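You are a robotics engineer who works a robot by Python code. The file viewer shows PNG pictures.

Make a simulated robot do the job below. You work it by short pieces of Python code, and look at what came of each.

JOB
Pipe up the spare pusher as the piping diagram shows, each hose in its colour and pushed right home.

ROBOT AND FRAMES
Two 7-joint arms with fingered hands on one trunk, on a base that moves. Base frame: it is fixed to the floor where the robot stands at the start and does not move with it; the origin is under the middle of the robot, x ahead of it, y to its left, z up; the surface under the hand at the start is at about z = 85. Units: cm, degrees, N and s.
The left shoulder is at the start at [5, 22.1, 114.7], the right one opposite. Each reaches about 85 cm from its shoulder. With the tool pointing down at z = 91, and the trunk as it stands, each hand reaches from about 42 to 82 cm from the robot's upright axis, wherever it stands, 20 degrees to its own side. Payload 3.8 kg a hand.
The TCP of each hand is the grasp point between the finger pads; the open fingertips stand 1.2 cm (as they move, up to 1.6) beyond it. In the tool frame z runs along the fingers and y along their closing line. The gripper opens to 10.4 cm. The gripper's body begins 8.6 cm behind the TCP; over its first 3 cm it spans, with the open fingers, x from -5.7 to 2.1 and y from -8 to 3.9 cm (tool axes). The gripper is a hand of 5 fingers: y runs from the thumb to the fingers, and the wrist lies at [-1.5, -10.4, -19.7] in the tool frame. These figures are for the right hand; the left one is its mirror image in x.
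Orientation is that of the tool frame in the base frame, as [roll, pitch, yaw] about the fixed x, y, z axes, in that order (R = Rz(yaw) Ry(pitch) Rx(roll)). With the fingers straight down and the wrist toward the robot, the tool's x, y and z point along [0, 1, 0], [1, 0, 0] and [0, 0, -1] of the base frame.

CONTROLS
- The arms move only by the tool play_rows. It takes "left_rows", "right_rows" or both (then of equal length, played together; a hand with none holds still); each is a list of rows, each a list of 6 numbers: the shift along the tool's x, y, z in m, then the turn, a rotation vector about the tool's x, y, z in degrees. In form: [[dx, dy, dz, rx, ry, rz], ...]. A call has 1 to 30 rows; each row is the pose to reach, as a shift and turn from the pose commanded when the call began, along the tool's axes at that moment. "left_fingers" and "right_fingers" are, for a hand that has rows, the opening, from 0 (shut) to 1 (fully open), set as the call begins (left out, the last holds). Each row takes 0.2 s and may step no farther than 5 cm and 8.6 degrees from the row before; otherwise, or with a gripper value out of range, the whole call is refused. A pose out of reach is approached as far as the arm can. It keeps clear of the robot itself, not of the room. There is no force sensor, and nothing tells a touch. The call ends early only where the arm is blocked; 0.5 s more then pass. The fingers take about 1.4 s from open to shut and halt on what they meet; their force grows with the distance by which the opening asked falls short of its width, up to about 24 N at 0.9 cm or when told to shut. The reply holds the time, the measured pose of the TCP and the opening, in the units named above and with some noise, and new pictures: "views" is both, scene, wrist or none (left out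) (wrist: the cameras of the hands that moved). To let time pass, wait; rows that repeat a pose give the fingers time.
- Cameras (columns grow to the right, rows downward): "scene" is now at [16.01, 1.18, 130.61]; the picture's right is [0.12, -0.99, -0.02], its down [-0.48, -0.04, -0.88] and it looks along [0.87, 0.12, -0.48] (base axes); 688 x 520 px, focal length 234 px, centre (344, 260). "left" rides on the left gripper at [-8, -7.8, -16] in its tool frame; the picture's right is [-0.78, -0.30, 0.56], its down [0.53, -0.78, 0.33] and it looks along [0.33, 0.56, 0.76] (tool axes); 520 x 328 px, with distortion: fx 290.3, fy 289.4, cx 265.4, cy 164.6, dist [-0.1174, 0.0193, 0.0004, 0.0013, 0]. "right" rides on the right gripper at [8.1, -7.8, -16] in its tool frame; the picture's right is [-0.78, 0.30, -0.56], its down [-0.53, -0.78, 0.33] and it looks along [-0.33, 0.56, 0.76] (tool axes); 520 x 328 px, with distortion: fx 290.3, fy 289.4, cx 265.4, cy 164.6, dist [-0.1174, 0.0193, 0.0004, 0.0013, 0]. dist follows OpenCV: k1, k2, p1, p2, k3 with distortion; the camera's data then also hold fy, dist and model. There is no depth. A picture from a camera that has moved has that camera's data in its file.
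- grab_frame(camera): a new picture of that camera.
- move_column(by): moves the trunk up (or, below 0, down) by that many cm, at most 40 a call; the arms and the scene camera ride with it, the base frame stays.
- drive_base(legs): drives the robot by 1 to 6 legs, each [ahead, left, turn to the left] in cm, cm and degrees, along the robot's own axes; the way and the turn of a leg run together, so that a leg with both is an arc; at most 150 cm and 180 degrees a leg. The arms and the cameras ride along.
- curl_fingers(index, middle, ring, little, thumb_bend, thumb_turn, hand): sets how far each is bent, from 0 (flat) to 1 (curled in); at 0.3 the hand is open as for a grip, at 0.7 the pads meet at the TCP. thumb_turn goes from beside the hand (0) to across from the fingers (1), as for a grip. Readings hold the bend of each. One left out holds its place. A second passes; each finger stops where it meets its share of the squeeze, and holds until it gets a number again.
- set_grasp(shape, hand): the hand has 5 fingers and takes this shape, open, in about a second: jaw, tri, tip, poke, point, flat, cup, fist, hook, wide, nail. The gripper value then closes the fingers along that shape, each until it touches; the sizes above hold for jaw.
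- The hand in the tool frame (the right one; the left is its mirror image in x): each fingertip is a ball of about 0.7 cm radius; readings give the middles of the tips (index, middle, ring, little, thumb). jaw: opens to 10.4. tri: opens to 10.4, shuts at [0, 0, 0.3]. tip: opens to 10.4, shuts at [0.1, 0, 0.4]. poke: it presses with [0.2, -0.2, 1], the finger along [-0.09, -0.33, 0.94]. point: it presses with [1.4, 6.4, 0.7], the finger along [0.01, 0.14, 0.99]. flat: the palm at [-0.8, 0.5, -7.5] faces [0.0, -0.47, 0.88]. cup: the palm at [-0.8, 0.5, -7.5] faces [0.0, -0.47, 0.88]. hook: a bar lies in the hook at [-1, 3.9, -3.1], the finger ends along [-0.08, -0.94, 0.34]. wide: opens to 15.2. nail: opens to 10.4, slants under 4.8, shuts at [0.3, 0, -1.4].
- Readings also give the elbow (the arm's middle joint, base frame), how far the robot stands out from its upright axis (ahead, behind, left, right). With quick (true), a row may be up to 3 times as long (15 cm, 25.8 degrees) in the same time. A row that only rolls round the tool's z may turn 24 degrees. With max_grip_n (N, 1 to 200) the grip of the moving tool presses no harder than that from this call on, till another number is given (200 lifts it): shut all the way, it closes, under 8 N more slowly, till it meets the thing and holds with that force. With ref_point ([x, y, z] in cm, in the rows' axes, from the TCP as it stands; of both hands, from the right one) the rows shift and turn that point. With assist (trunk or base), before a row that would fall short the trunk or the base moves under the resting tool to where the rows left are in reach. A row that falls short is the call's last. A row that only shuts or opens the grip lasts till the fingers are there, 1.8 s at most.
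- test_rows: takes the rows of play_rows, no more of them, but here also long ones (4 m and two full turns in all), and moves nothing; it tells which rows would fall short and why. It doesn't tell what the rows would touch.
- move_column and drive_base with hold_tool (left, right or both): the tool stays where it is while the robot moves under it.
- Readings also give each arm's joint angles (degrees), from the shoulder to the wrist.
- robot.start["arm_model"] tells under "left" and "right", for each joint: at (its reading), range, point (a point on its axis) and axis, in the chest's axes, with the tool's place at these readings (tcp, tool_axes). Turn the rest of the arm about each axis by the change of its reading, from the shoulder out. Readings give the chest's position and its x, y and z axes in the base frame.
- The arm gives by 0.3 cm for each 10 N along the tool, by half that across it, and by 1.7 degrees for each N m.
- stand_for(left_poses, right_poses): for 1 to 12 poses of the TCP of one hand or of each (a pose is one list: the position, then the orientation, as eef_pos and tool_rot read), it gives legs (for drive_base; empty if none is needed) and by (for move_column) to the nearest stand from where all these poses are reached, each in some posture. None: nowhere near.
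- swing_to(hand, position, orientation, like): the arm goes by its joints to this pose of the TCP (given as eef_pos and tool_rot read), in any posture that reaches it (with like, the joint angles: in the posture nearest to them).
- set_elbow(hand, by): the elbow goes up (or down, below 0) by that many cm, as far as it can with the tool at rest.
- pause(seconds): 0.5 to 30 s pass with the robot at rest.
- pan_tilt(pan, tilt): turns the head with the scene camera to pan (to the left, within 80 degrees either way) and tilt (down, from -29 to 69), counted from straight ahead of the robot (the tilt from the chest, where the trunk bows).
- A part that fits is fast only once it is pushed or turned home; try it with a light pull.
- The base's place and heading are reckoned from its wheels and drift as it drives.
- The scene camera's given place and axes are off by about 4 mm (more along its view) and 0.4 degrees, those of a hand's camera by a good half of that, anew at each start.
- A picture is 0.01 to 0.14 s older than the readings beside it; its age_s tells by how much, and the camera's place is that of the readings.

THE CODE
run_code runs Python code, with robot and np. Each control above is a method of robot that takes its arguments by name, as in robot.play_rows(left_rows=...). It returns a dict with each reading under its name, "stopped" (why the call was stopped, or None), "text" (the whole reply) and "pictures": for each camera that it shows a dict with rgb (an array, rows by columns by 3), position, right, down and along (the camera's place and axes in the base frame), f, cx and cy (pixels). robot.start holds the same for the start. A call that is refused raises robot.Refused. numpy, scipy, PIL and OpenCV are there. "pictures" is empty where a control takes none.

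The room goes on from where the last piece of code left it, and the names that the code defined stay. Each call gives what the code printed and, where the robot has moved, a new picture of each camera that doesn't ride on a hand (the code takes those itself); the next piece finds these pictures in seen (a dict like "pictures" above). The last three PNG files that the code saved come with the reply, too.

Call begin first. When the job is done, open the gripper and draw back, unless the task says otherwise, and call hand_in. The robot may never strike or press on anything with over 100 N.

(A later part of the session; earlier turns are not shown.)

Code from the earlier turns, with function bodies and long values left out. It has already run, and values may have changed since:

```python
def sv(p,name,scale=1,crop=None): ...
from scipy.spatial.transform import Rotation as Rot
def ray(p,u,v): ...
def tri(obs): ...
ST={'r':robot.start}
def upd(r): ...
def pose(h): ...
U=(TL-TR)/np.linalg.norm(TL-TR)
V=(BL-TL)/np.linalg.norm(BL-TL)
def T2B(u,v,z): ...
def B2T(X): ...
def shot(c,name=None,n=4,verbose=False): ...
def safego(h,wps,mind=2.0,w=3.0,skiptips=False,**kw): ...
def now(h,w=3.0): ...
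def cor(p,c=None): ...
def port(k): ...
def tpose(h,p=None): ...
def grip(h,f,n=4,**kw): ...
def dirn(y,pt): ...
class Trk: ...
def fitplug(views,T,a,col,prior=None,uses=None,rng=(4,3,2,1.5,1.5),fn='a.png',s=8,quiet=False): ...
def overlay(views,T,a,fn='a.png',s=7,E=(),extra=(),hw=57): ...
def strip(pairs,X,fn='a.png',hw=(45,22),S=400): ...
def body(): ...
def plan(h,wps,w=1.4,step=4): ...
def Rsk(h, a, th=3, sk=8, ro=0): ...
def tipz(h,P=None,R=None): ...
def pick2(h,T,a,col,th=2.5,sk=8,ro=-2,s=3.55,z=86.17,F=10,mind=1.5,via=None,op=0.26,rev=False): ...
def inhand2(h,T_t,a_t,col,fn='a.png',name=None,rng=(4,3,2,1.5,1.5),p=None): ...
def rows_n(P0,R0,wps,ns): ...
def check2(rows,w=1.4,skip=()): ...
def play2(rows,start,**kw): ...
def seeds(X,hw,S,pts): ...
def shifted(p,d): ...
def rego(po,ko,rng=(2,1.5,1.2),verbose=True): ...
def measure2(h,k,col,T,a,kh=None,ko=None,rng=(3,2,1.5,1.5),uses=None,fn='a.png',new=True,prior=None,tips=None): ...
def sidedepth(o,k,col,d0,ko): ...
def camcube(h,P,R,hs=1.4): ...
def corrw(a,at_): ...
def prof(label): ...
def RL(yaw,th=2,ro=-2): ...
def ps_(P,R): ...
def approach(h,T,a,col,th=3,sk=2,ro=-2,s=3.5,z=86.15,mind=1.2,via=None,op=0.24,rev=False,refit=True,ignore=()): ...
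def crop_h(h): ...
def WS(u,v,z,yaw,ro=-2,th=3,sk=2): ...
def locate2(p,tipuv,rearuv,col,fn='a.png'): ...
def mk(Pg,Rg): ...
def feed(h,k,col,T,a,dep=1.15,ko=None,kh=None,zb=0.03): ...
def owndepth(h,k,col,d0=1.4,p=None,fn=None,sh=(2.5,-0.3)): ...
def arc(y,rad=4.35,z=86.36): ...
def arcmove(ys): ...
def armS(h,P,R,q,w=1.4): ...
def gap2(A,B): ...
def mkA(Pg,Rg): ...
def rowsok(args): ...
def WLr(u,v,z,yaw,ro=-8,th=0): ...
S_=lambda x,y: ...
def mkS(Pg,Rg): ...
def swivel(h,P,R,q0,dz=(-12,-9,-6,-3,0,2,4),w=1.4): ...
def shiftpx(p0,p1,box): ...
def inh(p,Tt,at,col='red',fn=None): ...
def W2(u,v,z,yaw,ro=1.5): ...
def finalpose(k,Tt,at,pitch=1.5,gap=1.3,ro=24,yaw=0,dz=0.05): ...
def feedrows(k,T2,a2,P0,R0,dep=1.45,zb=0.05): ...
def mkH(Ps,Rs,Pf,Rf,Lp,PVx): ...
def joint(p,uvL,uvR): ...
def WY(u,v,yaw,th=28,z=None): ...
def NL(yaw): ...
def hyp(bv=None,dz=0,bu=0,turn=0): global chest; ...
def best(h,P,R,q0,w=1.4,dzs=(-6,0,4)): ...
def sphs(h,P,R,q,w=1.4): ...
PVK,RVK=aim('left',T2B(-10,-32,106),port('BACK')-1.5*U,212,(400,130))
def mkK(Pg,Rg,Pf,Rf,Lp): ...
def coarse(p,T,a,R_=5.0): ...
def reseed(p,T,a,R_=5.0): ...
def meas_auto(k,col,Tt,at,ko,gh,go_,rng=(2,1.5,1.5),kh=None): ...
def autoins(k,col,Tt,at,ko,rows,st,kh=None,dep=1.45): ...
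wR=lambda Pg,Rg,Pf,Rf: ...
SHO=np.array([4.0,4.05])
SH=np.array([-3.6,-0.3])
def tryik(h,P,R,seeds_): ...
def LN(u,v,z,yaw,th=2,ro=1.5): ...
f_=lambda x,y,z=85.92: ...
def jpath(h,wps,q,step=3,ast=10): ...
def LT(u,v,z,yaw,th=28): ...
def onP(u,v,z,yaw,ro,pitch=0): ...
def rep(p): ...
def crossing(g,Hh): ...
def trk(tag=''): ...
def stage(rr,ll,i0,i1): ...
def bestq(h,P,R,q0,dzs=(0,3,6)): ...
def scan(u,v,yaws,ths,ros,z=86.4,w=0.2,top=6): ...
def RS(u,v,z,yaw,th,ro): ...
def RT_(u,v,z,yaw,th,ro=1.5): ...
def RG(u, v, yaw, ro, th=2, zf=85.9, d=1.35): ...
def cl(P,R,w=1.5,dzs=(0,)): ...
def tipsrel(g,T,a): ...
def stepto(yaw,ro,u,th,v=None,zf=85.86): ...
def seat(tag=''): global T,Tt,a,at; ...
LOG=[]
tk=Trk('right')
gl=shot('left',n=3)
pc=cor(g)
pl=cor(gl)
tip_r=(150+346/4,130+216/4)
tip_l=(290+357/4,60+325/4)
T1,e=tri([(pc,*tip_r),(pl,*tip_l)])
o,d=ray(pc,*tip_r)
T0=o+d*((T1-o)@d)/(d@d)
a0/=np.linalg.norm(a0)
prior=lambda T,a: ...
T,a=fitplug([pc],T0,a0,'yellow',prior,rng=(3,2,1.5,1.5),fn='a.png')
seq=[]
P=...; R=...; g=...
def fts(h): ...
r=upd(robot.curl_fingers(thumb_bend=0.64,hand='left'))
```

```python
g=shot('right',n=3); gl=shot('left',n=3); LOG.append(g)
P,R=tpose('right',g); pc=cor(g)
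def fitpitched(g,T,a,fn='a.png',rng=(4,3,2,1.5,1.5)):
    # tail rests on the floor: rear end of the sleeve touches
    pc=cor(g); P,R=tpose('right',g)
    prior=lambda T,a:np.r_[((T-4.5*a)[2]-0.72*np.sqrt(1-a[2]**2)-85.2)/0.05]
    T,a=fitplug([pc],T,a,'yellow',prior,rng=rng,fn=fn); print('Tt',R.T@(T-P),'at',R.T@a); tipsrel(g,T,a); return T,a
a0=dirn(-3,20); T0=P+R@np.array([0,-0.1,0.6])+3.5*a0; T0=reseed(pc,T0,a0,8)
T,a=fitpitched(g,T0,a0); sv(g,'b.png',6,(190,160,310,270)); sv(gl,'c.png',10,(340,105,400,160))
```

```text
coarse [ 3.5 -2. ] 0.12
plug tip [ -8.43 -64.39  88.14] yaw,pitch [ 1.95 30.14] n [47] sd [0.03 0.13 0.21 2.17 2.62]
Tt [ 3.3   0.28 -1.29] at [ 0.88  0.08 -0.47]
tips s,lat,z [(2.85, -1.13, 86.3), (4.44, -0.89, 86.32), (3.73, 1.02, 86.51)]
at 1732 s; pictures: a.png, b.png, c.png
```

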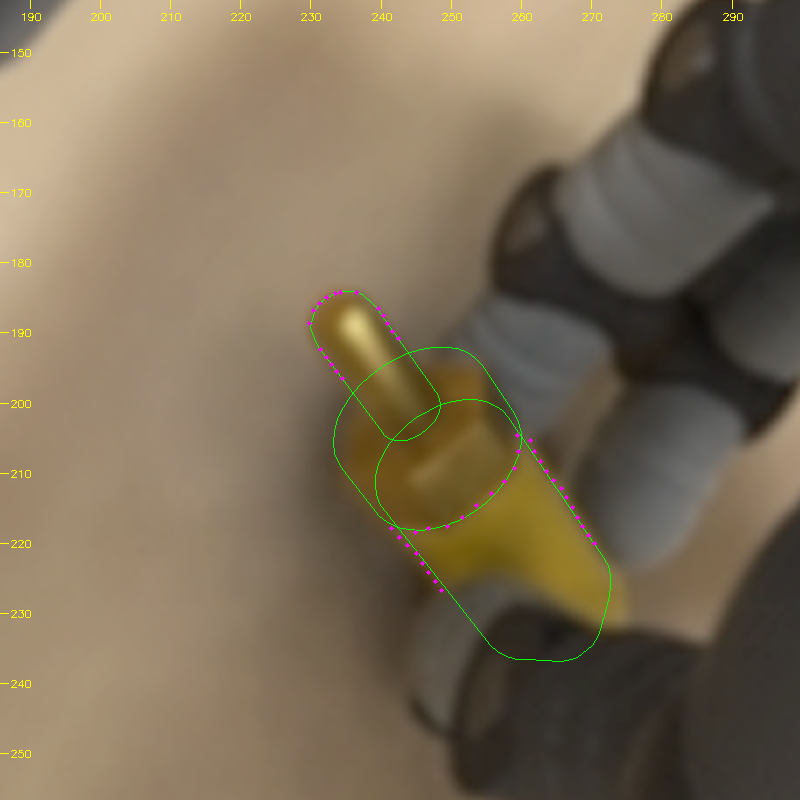

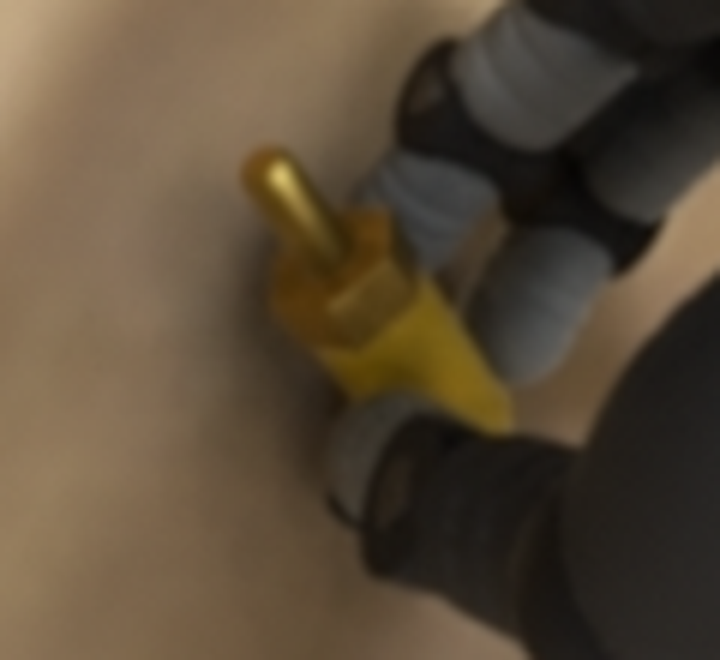

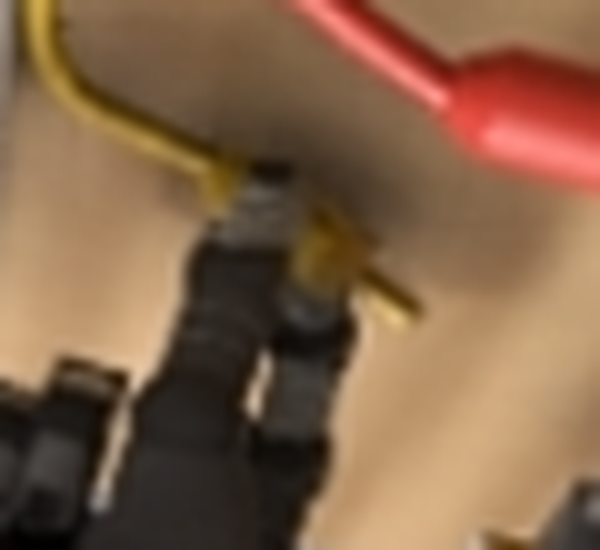

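```python
P,R=tk.est(); tk.to(P+[0,0,0.6],step=0.3)
P,R=tk.est(); tk.to(P-1.4*V+0.1*U,step=0.4)
P,R=tk.est(); tk.to(np.r_[P[:2],86.22],step=0.3); now('right',1.3); s1=(shot('right',n=1),shot('left',n=1))
r=upd(robot.play_rows(right_rows=[[0]*6],right_fingers=0.155,max_grip_n=4)); fts('right'); s2=(shot('right',n=1),shot('left',n=1))
r=upd(robot.play_rows(right_rows=[[0]*6]*3,right_fingers=0,max_grip_n=4)); fts('right'); s3=(shot('right',n=1),shot('left',n=1))
strip([s1,s2,s3],T2B(-10.8,-65.9,86.2),'b.png',hw=(45,22),S=400)
Tt,at=np.array([3.4,0.9,0.3]),np.array([0.96,0.28,0.03]); seat('j')
```

```text
to [-11.87 -64.49  87.02] meas-target [-0.07 -0.14 -0.17] [-0.08 -0.05 -0.18] [ 0.    0.33 -0.39] w 1.19
to [-11.75 -65.9   87.01] meas-target [-0.11 -0.01  0.17] [-0.1   0.04  0.11] [ 0.07  0.18 -0.31] w 1.02
to [-11.76 -65.9   86.22] meas-target [0.02 0.11 0.69] [-0.03  0.02  0.71] [-0.05 -0.15 -0.32] w 1.13
  now [-11.79 -65.88  86.93] {'panel': (1.9, 'h22'), 'reg': (40.3, 'h21'), 'valve': (20.8, 'h21'), 'cyl': (3.9, 'h5'), 'stand': (2.0, 'fa4'), 'blue': (31.1, 'h21'), 'red': (14.2, 'h21'), 'table': (0.5, 'h1'), 'wall': (24.9, 'h22'), 'arm': (22.9, '21-1')}
   right 1.66 [0.63, 0.68, 0.99, 1.0, 0.64, 1.0] [[0.85, 1.51, 0.39], [-0.83, 1.13, 0.37], [0.05, -1.5, 0.32]] 1735.9
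   right 1.48 [0.63, 0.68, 0.98, 0.99, 0.65, 1.0] [[0.88, 1.62, 0.35], [-0.83, 1.13, 0.37], [0.08, -1.35, 0.25]] 1736.8
  coarse [2. 1.] 0.128
j [-11.87 -66.05  86.16] Tt [3.36 0.98 0.34] at [0.95 0.3  0.03] s0 3.52 yaw -9.5
tips s,lat,z [(2.18, -1.34, 85.82), (3.95, -1.38, 85.75), (3.82, 1.26, 85.94)]
at 1738 s; pictures: scene, b.png, a.png
```

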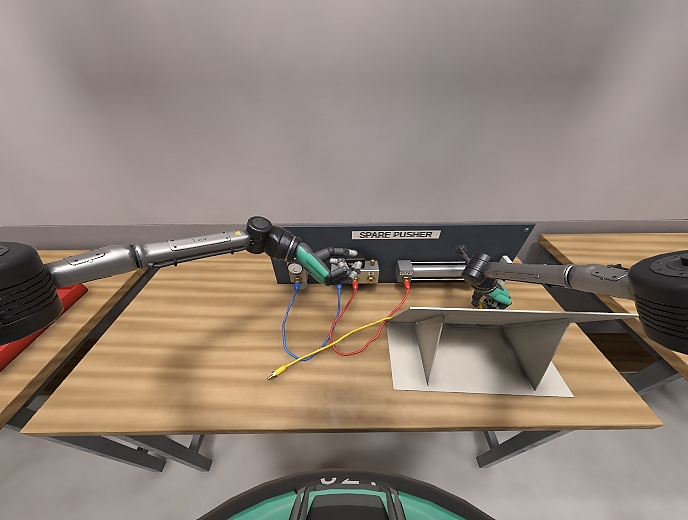

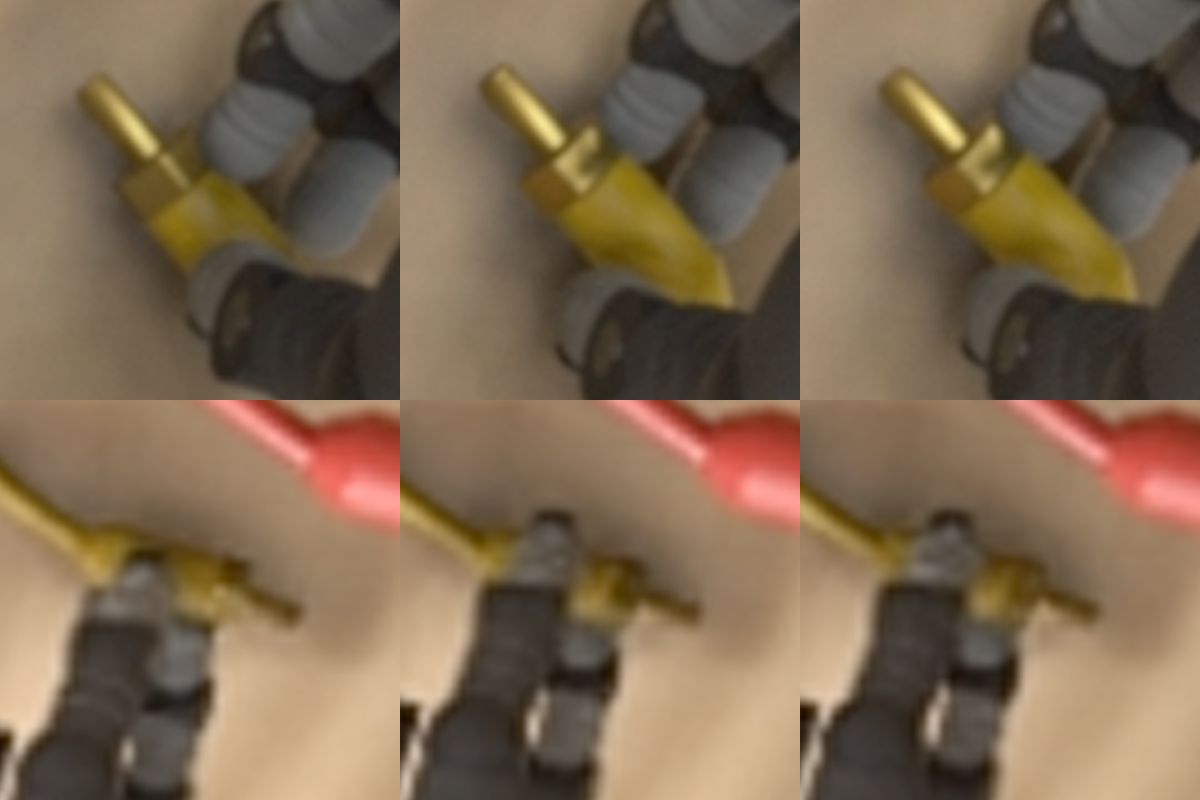

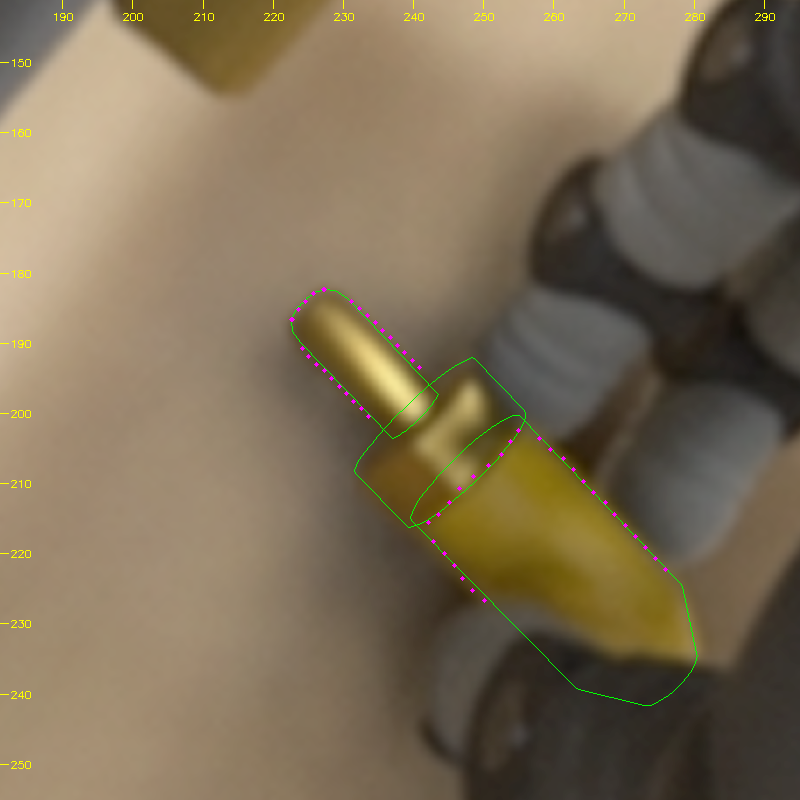

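```python
print(pose('right')[0],tipz('right'))
upd(robot.play_rows(right_rows=[[0]*6]*2,max_grip_n=7)); fts('right')
upd(robot.curl_fingers(middle=0.635,hand='right')); fts('right'); seat('k'); s1=(LOG[-1],shot('left',n=1))
upd(robot.curl_fingers(thumb_bend=0.685,hand='right')); fts('right'); seat('l'); s2=(LOG[-1],shot('left',n=1))
upd(robot.pause(seconds=2)); fts('right'); seat('m'); s3=(LOG[-1],shot('left',n=1))
strip([s1,s2,s3],T2B(-10.8,-65.9,86.2),'b.png',hw=(45,22),S=400)
```

```text
[ 79.03 -64.68  86.16] [85.83 85.76 85.95]
   right 1.34 [0.63, 0.67, 1.0, 1.0, 0.65, 1.0] [[0.88, 1.62, 0.35], [-0.83, 1.13, 0.37], [0.08, -1.21, 0.35]] 1742.3
   right 1.4 [0.63, 0.63, 1.0, 1.0, 0.65, 1.0] [[0.79, 1.67, 0.4], [-0.95, 1.56, 0.29], [0.07, -1.05, 0.22]] 1743.6
  coarse [1.5 1. ] 0.126
k [-11.72 -65.89  86.13] Tt [3.39 0.87 0.29] at [0.98 0.2  0.03] s0 3.45 yaw -3.4
tips s,lat,z [(2.38, -1.28, 85.73), (4.12, -1.52, 85.78), (3.63, 1.24, 85.93)]
   right 1.51 [0.62, 0.64, 1.0, 1.0, 0.67, 1.0] [[0.79, 1.67, 0.4], [-0.77, 1.54, 0.5], [-0.12, -1.21, 0.34]] 1745.7
  coarse [0.5 2.5] 0.127
l [-11.89 -66.15  86.28] Tt [3.37 0.78 0.45] at [0.99 0.16 0.03] s0 3.41 yaw -1.3
tips s,lat,z [(2.41, -1.28, 85.89), (3.96, -1.4, 85.74), (3.76, 1.42, 85.96)]
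   right 1.51 [0.62, 0.64, 1.0, 1.0, 0.67, 1.0] [[0.79, 1.67, 0.4], [-0.77, 1.54, 0.5], [-0.12, -1.21, 0.34]] 1747.7
  coarse [1.5 1. ] 0.129
m [-11.9  -66.15  86.29] Tt [3.37 0.77 0.46] at [0.99 0.15 0.03] s0 3.41 yaw -1.1
tips s,lat,z [(2.41, -1.29, 85.89), (3.96, -1.4, 85.74), (3.75, 1.42, 85.96)]
at 1748 s; pictures: scene, a.png, b.png
```

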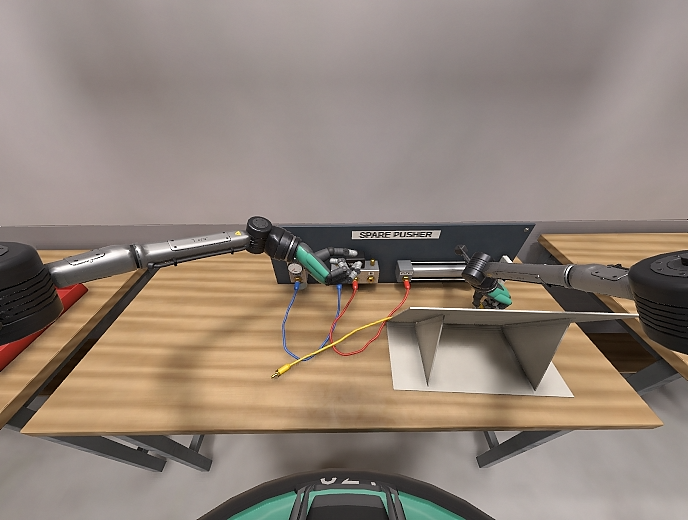

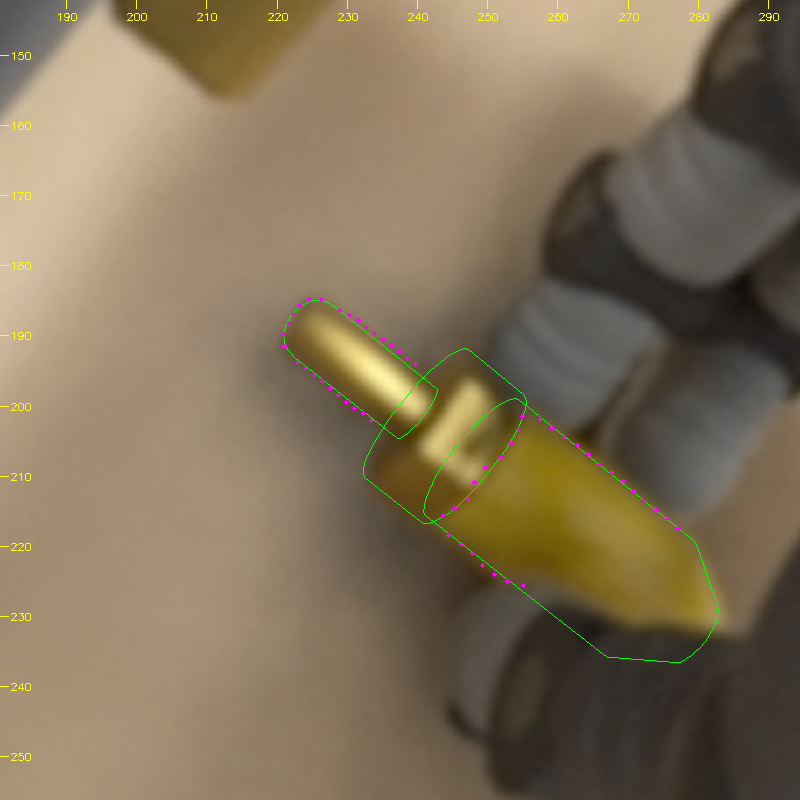

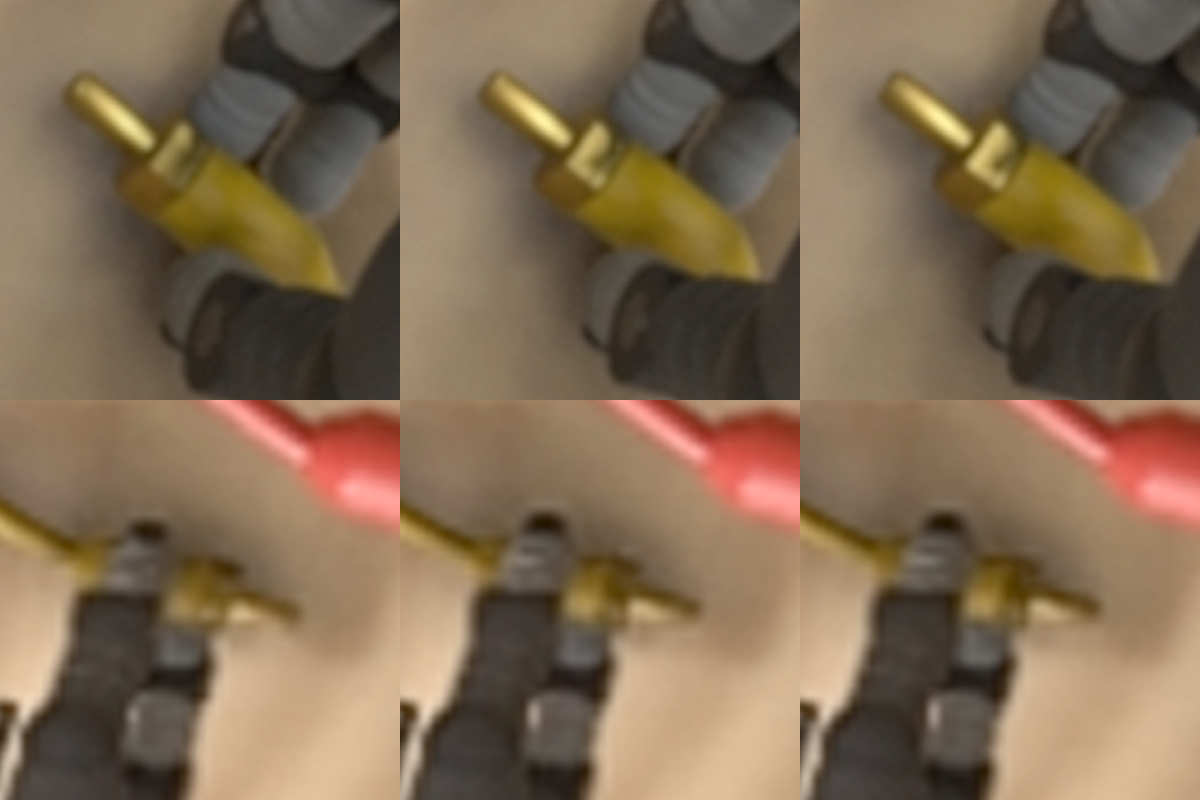

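```python
upd(robot.curl_fingers(middle=0.61,hand='right')); fts('right'); seat('n'); s1=(LOG[-1],shot('left',n=1))
upd(robot.curl_fingers(thumb_bend=0.70,hand='right')); fts('right'); seat('o'); s2=(LOG[-1],shot('left',n=1))
strip([s1,s2],T2B(-10.8,-65.9,86.2),'b.png',hw=(45,22),S=500)
```

```text
right 1.55 [0.62, 0.62, 1.0, 1.0, 0.66, 1.0] [[0.79, 1.67, 0.4], [-0.68, 1.66, 0.26], [-0.19, -1.09, 0.24]] 1749.0
  coarse [1.5 0.5] 0.126
n [-11.92 -66.13  86.28] Tt [3.39 0.73 0.45] at [0.99 0.11 0.03] s0 3.41 yaw 1.5
tips s,lat,z [(2.48, -1.21, 85.89), (3.95, -1.36, 85.98), (3.76, 1.43, 86.05)]
   right 1.53 [0.61, 0.62, 1.0, 1.0, 0.68, 1.0] [[0.72, 1.7, 0.55], [-0.76, 1.71, 0.45], [-0.19, -1.09, 0.24]] 1750.7
  coarse [0.5 1. ] 0.126
o [-11.9  -66.12  86.32] Tt [3.42 0.67 0.49] at [1.   0.09 0.03] s0 3.44 yaw 2.6
tips s,lat,z [(2.59, -1.27, 85.77), (4.07, -1.42, 85.82), (3.76, 1.42, 86.09)]
at 1751 s; pictures: scene, a.png, b.png
```

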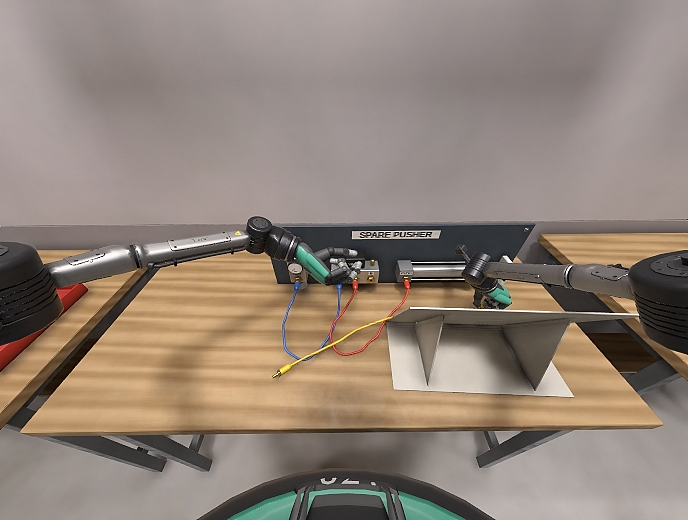

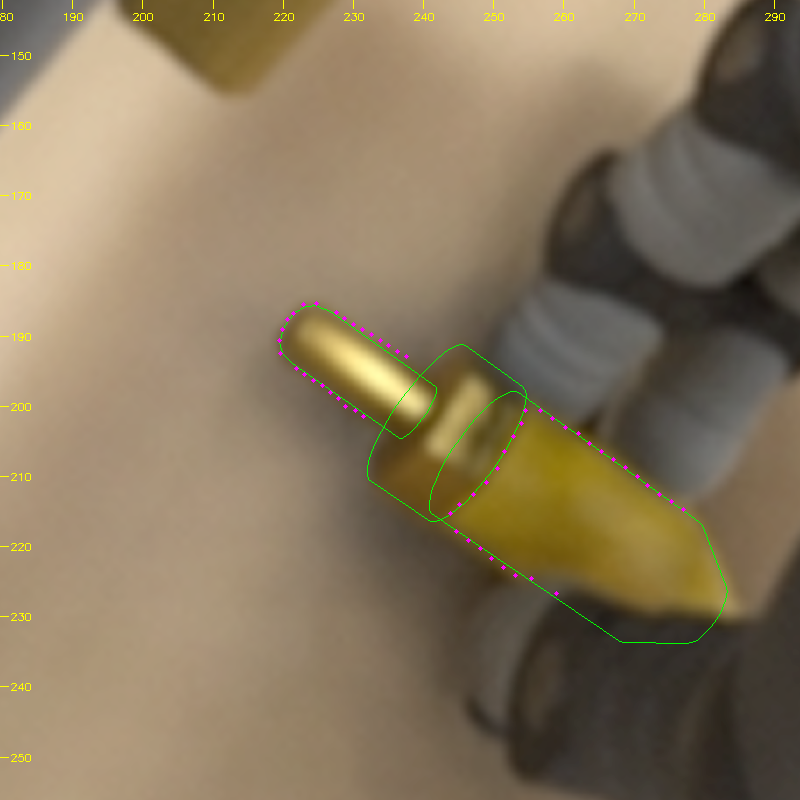

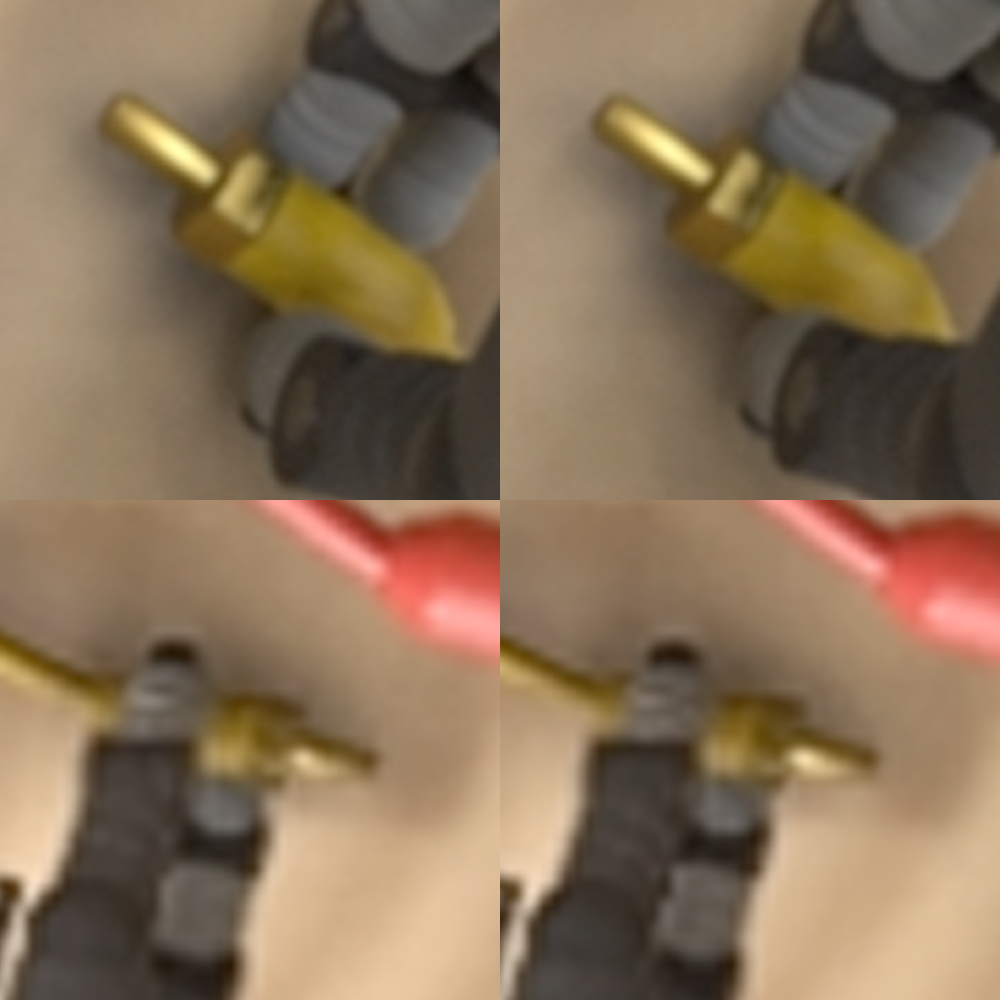

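```python
grip('right',0,4,max_grip_n=7); seat('p'); s1=(LOG[-1],shot('left',n=1)); print(ST['r']['right_shape'],pose('right')[0])
grip('right',0,4,max_grip_n=13); seat('q'); s2=(LOG[-1],shot('left',n=1)); print(pose('right')[0])
strip([s1,s2],T2B(-10.8,-65.9,86.2),'b.png',hw=(45,22),S=500)
```

```text
grip 1.16 [0.62, 0.64, 0.99, 1.0, 0.69, 1.0] [[0.91, 1.82, 0.37], [-0.79, 1.64, 0.24], [-0.05, -0.93, 0.36]]
  coarse [ 1.5 -1.5] 0.126
p [-11.91 -66.16  86.28] Tt [3.49 0.83 0.46] at [0.99 0.12 0.03] s0 3.52 yaw 1.1
tips s,lat,z [(2.46, -1.28, 85.92), (4.17, -1.3, 86.0), (3.73, 1.34, 85.93)]
tri [ 79.13 -64.76  86.24]
grip 0.97 [0.62, 0.63, 1.0, 1.0, 0.69, 1.0] [[0.85, 1.57, 0.39], [-0.94, 1.6, 0.35], [-0.17, -0.9, 0.24]]
  coarse [1. 4.] 0.123
q [-11.91 -66.15  86.29] Tt [3.48 0.54 0.47] at [1.   0.04 0.04] s0 3.48 yaw 5.6
tips s,lat,z [(2.59, -1.12, 85.91), (4.38, -1.22, 85.89), (3.7, 1.31, 86.06)]
[ 79.13 -64.75  86.25]
at 1755 s; pictures: scene, a.png, b.png
```

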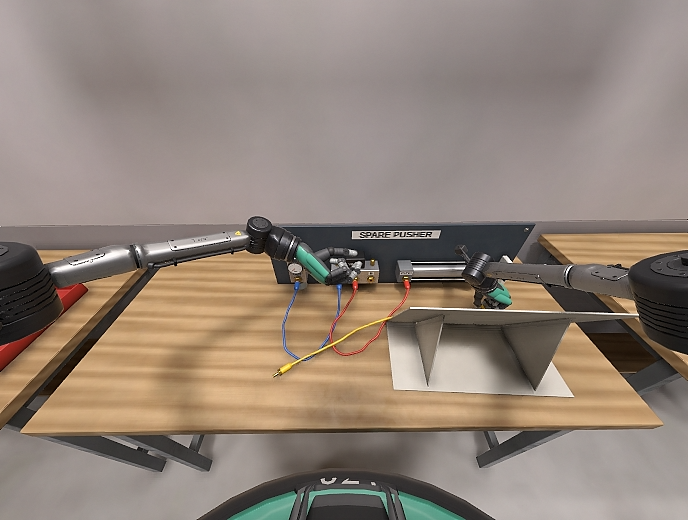

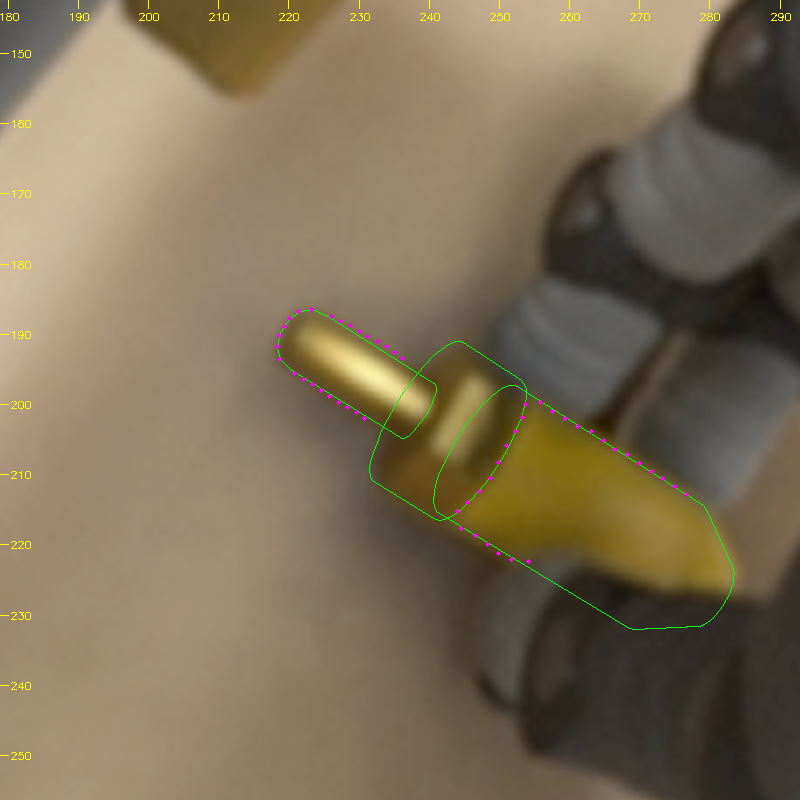

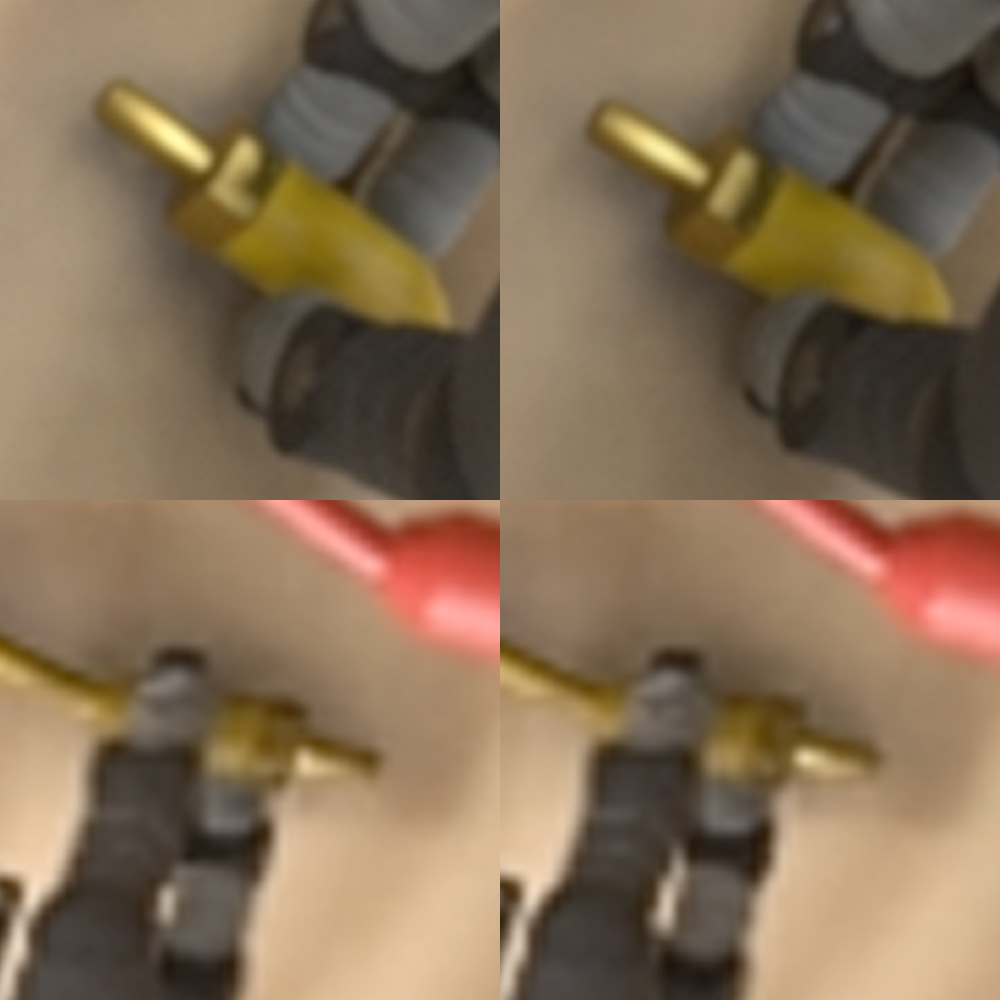

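```python
q0=np.array(ST['r']['right_joint angles'],float)
for ro in (10,13,16,20):
    for gap in (1.7,-0.5):
        Pf,Rf=finalpose('BACK',Tt,at,1.5,gap,ro,0,0.1); Pf=Pf+0.17*V
        cc=camcube('right',Pf,Rf)
        print(ro,gap,B2T(Pf).round(1),'cam u max %.1f z min %.1f'%(cc[:,0].max(),cc[:,2].min()),cl(Pf,Rf,1.3))
trk('0')
tk=Trk('right'); P,R=tk.est(); tk.to(P+[0,0,0.7]+0.2*V,step=0.25); trk('1')
P,R=tk.est(); tk.to(P+[0,0,1.4]+1.2*V,step=0.4); trk('2')
sv(LOG[-1],'a.png',4,(150,130,370,290)); sv(shot('left',n=2),'b.png',4,(290,60,450,190))
```

```text
10 1.7 [-11.1 -64.5  92.9] cam u max -1.8 z min 109.7 (np.float64(0.0), np.float64(68.0), {'panel': (1.4, 'h22')})
10 -0.5 [ -8.9 -64.5  92.9] cam u max 0.4 z min 109.7 (np.float64(0.0), np.float64(59.0), {'panel': (-0.3, 'h22'), 'cyl': (1.9, 'h3')})
13 1.7 [-11.1 -64.5  92.9] cam u max -1.8 z min 110.0 (np.float64(0.0), np.float64(67.0), {'panel': (1.5, 'h22')})
13 -0.5 [ -8.9 -64.5  92.9] cam u max 0.4 z min 110.0 (np.float64(0.0), np.float64(59.0), {'panel': (-0.1, 'h22'), 'cyl': (1.9, 'h3')})
16 1.7 [-11.1 -64.5  93. ] cam u max -1.8 z min 110.3 (np.float64(0.0), np.float64(66.0), {'panel': (1.7, 'h22')})
16 -0.5 [ -8.9 -64.5  93. ] cam u max 0.4 z min 110.3 (np.float64(0.0), np.float64(58.0), {'panel': (0.1, 'h22'), 'cyl': (2.0, 'h3')})
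20 1.7 [-11.1 -64.5  93. ] cam u max -1.8 z min 110.7 (np.float64(0.0), np.float64(65.0), {'panel': (1.8, 'h22')})
20 -0.5 [ -8.9 -64.5  93. ] cam u max 0.4 z min 110.7 (np.float64(0.0), np.float64(56.0), {'panel': (0.3, 'h22'), 'cyl': (2.0, 'h3')})
0 1754.0 [219.13 189.68 246.59 206.52 271.22 221.48] [3.49 0.48] 0.024 0.97 [ 1.57  0.39  1.6   0.35 -0.9   0.24]
to [-11.83 -65.91  86.97] meas-target [-0.03  0.17 -0.19] [-0.02  0.09 -0.2 ] [0.26 0.09 0.01] w 0.96
1 1757.1 [219.22 190.47 246.82 207.02 271.54 221.71] [3.46 0.43] 0.015 0.96 [ 1.57  0.39  1.6   0.35 -0.9   0.25]
to [-11.84 -64.64  88.27] meas-target [ 0.06  0.3  -0.18] [-0.    0.06 -0.07] [0.05 0.02 0.07] w 0.96
2 1758.9 [219.38 190.55 246.94 206.98 271.59 221.54] [3.45 0.44] 0.009 0.96 [ 1.57  0.39  1.6   0.35 -0.9   0.25]
at 1759 s; pictures: scene, a.png, b.png
```

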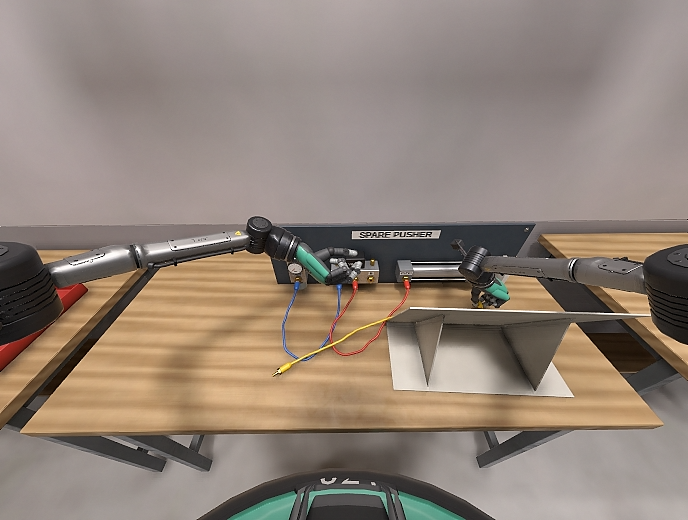

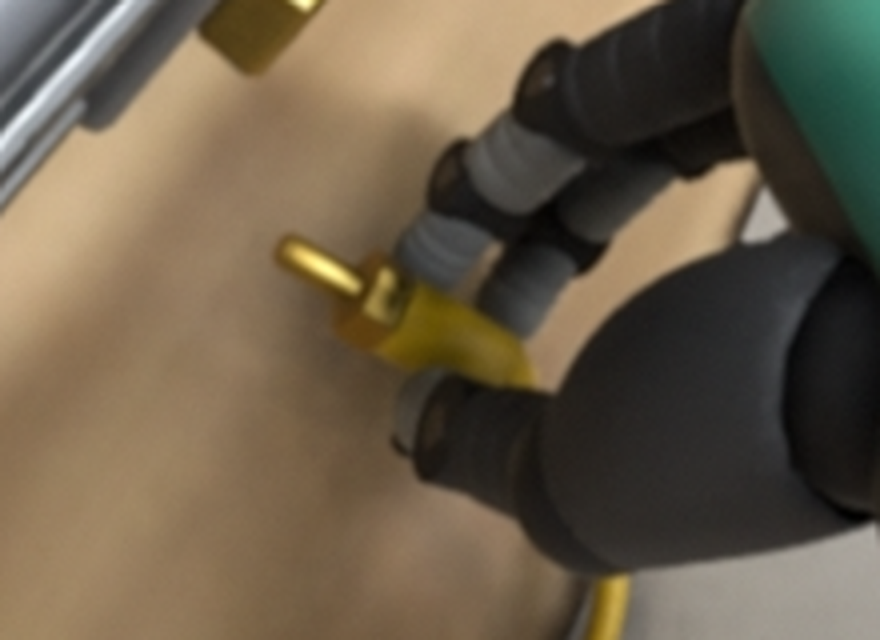

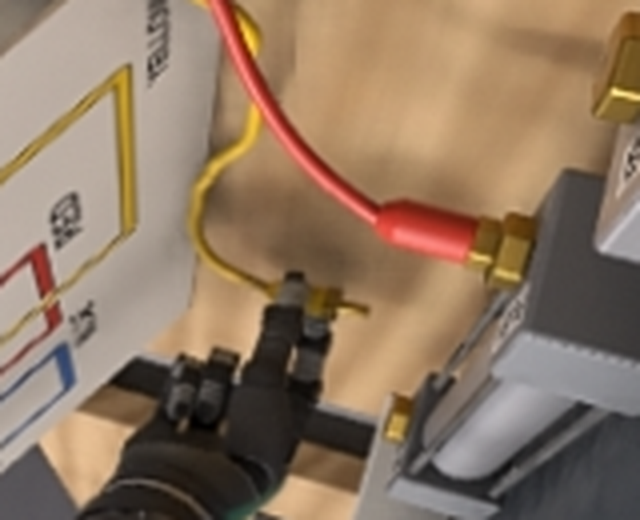

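```python
px,Tt,at=inh(LOG[-1],Tt,at,'yellow'); px0=px
Pf,Rf=finalpose('BACK',Tt,at,1.5,2.2,16,0,0.1); Pf=Pf+0.17*V
P,R=tk.est(); w_=Rot.from_matrix(R.T@Rf).as_rotvec(); okk=True
for f in (0.35,0.7,1.0):
    tk.to(P+(Pf-P)*f,R@Rot.from_rotvec(f*w_).as_matrix(),step=0.45,astep=2); trk(str(f))
    px,T1,a1=inh(LOG[-1],Tt,at,'yellow')
    if np.abs(px-px0).max()>2.5: print('shift',px-px0); okk=False; break
sv(LOG[-1],'a.png',4,(150,130,370,290)); sv(shot('left',n=2),'b.png',4,(290,60,450,190)); now('right',1.3)
```

```text
to [-11.74 -64.56  89.88] meas-target [ 0.02  0.13 -0.06] [ 0.18 -0.01 -0.1 ] [ 0.26 -0.04  0.44] w 1.03
0.35 1760.0 [219.43 190.01 246.81 206.92 271.36 221.95] [3.47 0.47] 0.026 1.03 [ 1.57  0.39  1.62  0.31 -0.92  0.26]
to [-11.64 -64.53  91.54] meas-target [-0.08  0.02  0.05] [ 0.1  -0.12 -0.07] [ 0.05 -0.02  0.12] w 1.01
0.7 1761.2 [219.33 190.24 246.77 207.09 271.37 222.06] [3.46 0.45] 0.025 1.01 [ 1.57  0.39  1.62  0.31 -0.92  0.26]
to [-11.56 -64.51  92.95] meas-target [-0.09  0.05 -0.08] [-0.09  0.02 -0.12] [-0.07  0.05  0.26] w 1.01
1.0 1762.6 [219.37 190.35 246.78 207.19 271.35 222.14] [3.46 0.44] 0.024 1.01 [ 1.57  0.39  1.62  0.31 -0.92  0.26]
  now [-11.65 -64.49  92.83] {'panel': (1.9, 'h22'), 'reg': (44.8, 'h21'), 'valve': (26.6, 'h21'), 'cyl': (4.3, 'h14'), 'stand': (5.7, 'h11'), 'blue': (38.0, 'h21'), 'red': (18.1, 'h8'), 'table': (6.1, 'h1'), 'wall': (24.2, 'h22'), 'arm': (27.0, '21-1')}
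at 1763 s; pictures: scene, a.png, b.png
```

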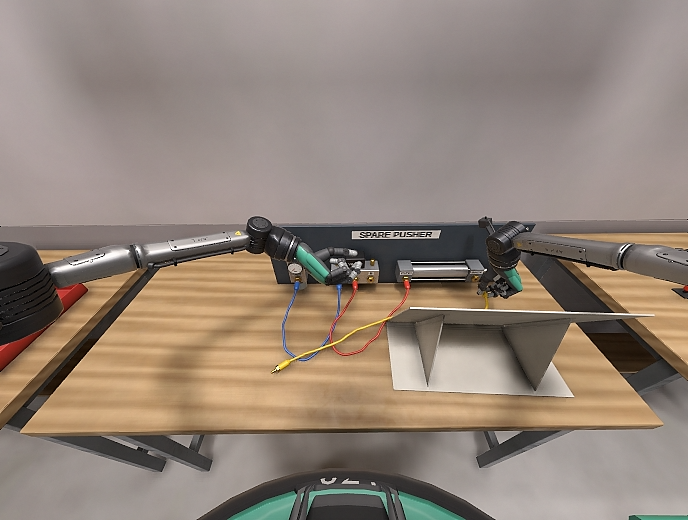

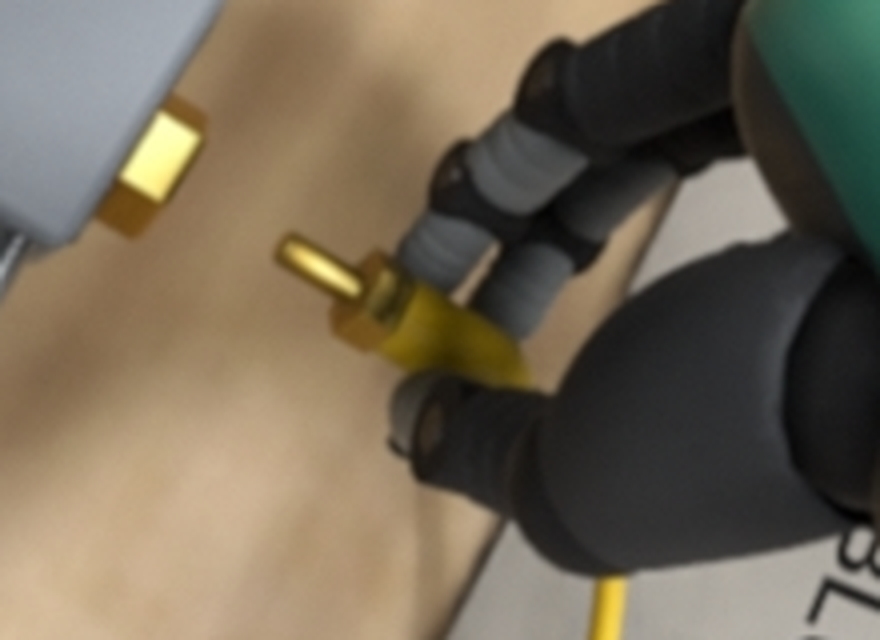

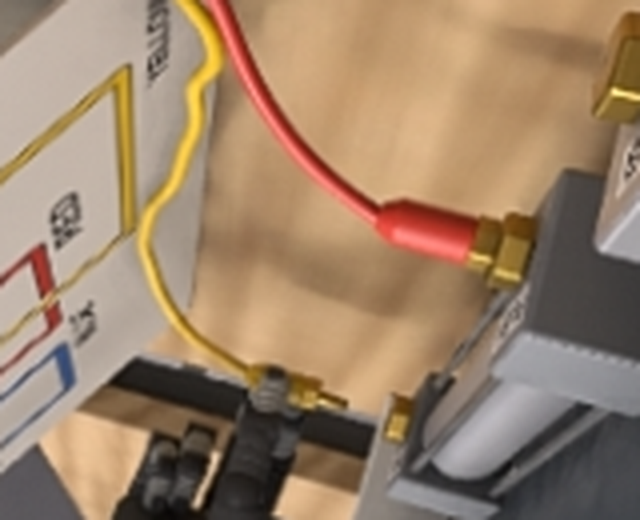

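```python
r=safego('left',[(PVK+V*12+[0,0,2],RVK),(PVK,RVK)],2.0,1.5); assert r
upd(robot.pause(seconds=0.5))
gh=shot('right','gh',2); go_=shot('left','go',2); trk('at')
print(SHO,SH)
strip([(gh,go_)],port('BACK')-2*U,'a.png',hw=(55,40),S=700); sv(go_,'c.png',2)
T,a,ok,qh,qo,P,R=meas_auto('BACK','yellow',Tt,at,['BACK'],gh,go_); print(ok); overlay([qh,qo],T,a,'b.png')
```

```text
path: worst clearance ('reg', 3.4, 'h22', 1) ik err 0.01 q end [ 77.37  -2.29 -99.57  51.37 -25.43  38.46 -32.75]
left pos [74.68, -49.94, 106.67] rot [-89.2, -45.2, -153.0] w 1.28 q [77.3, -2.0, -98.8, 51.6, -26.6, 38.8, -32.0] elb [48.73, -7.09, 123.58] t 1765.2
at 1765.7 [220.08 189.1  247.16 206.45 271.49 221.89] [3.45 0.55] 0.043 1.07 [ 1.55  0.38  1.62  0.31 -0.92  0.26]
[4.   4.05] [-3.6 -0.3]
port offset px [0.03 2.25] grow 0.16 n 59 mad 0.17
port offset px [ 1.2  -0.94] grow 0.14 n 44 mad 0.13
coarse [ 1. -1.] 0.099 [-2.5  0.5] 0.096 tri [-1.98 -0.09  0.02] [0.12 0.12]
plug tip [ -7.73 -65.05  92.51] yaw,pitch [-0.86  2.6 ] n [52, 40] sd [0.02 0.02 0.04 0.48 1.13]
seed [-1.85  0.01 -0.05] [0.3 1.4] fit [-1.85 -0.08  0.01] [-0.9  2.6]
True
at 1766 s; pictures: scene, a.png, c.png, b.png
```

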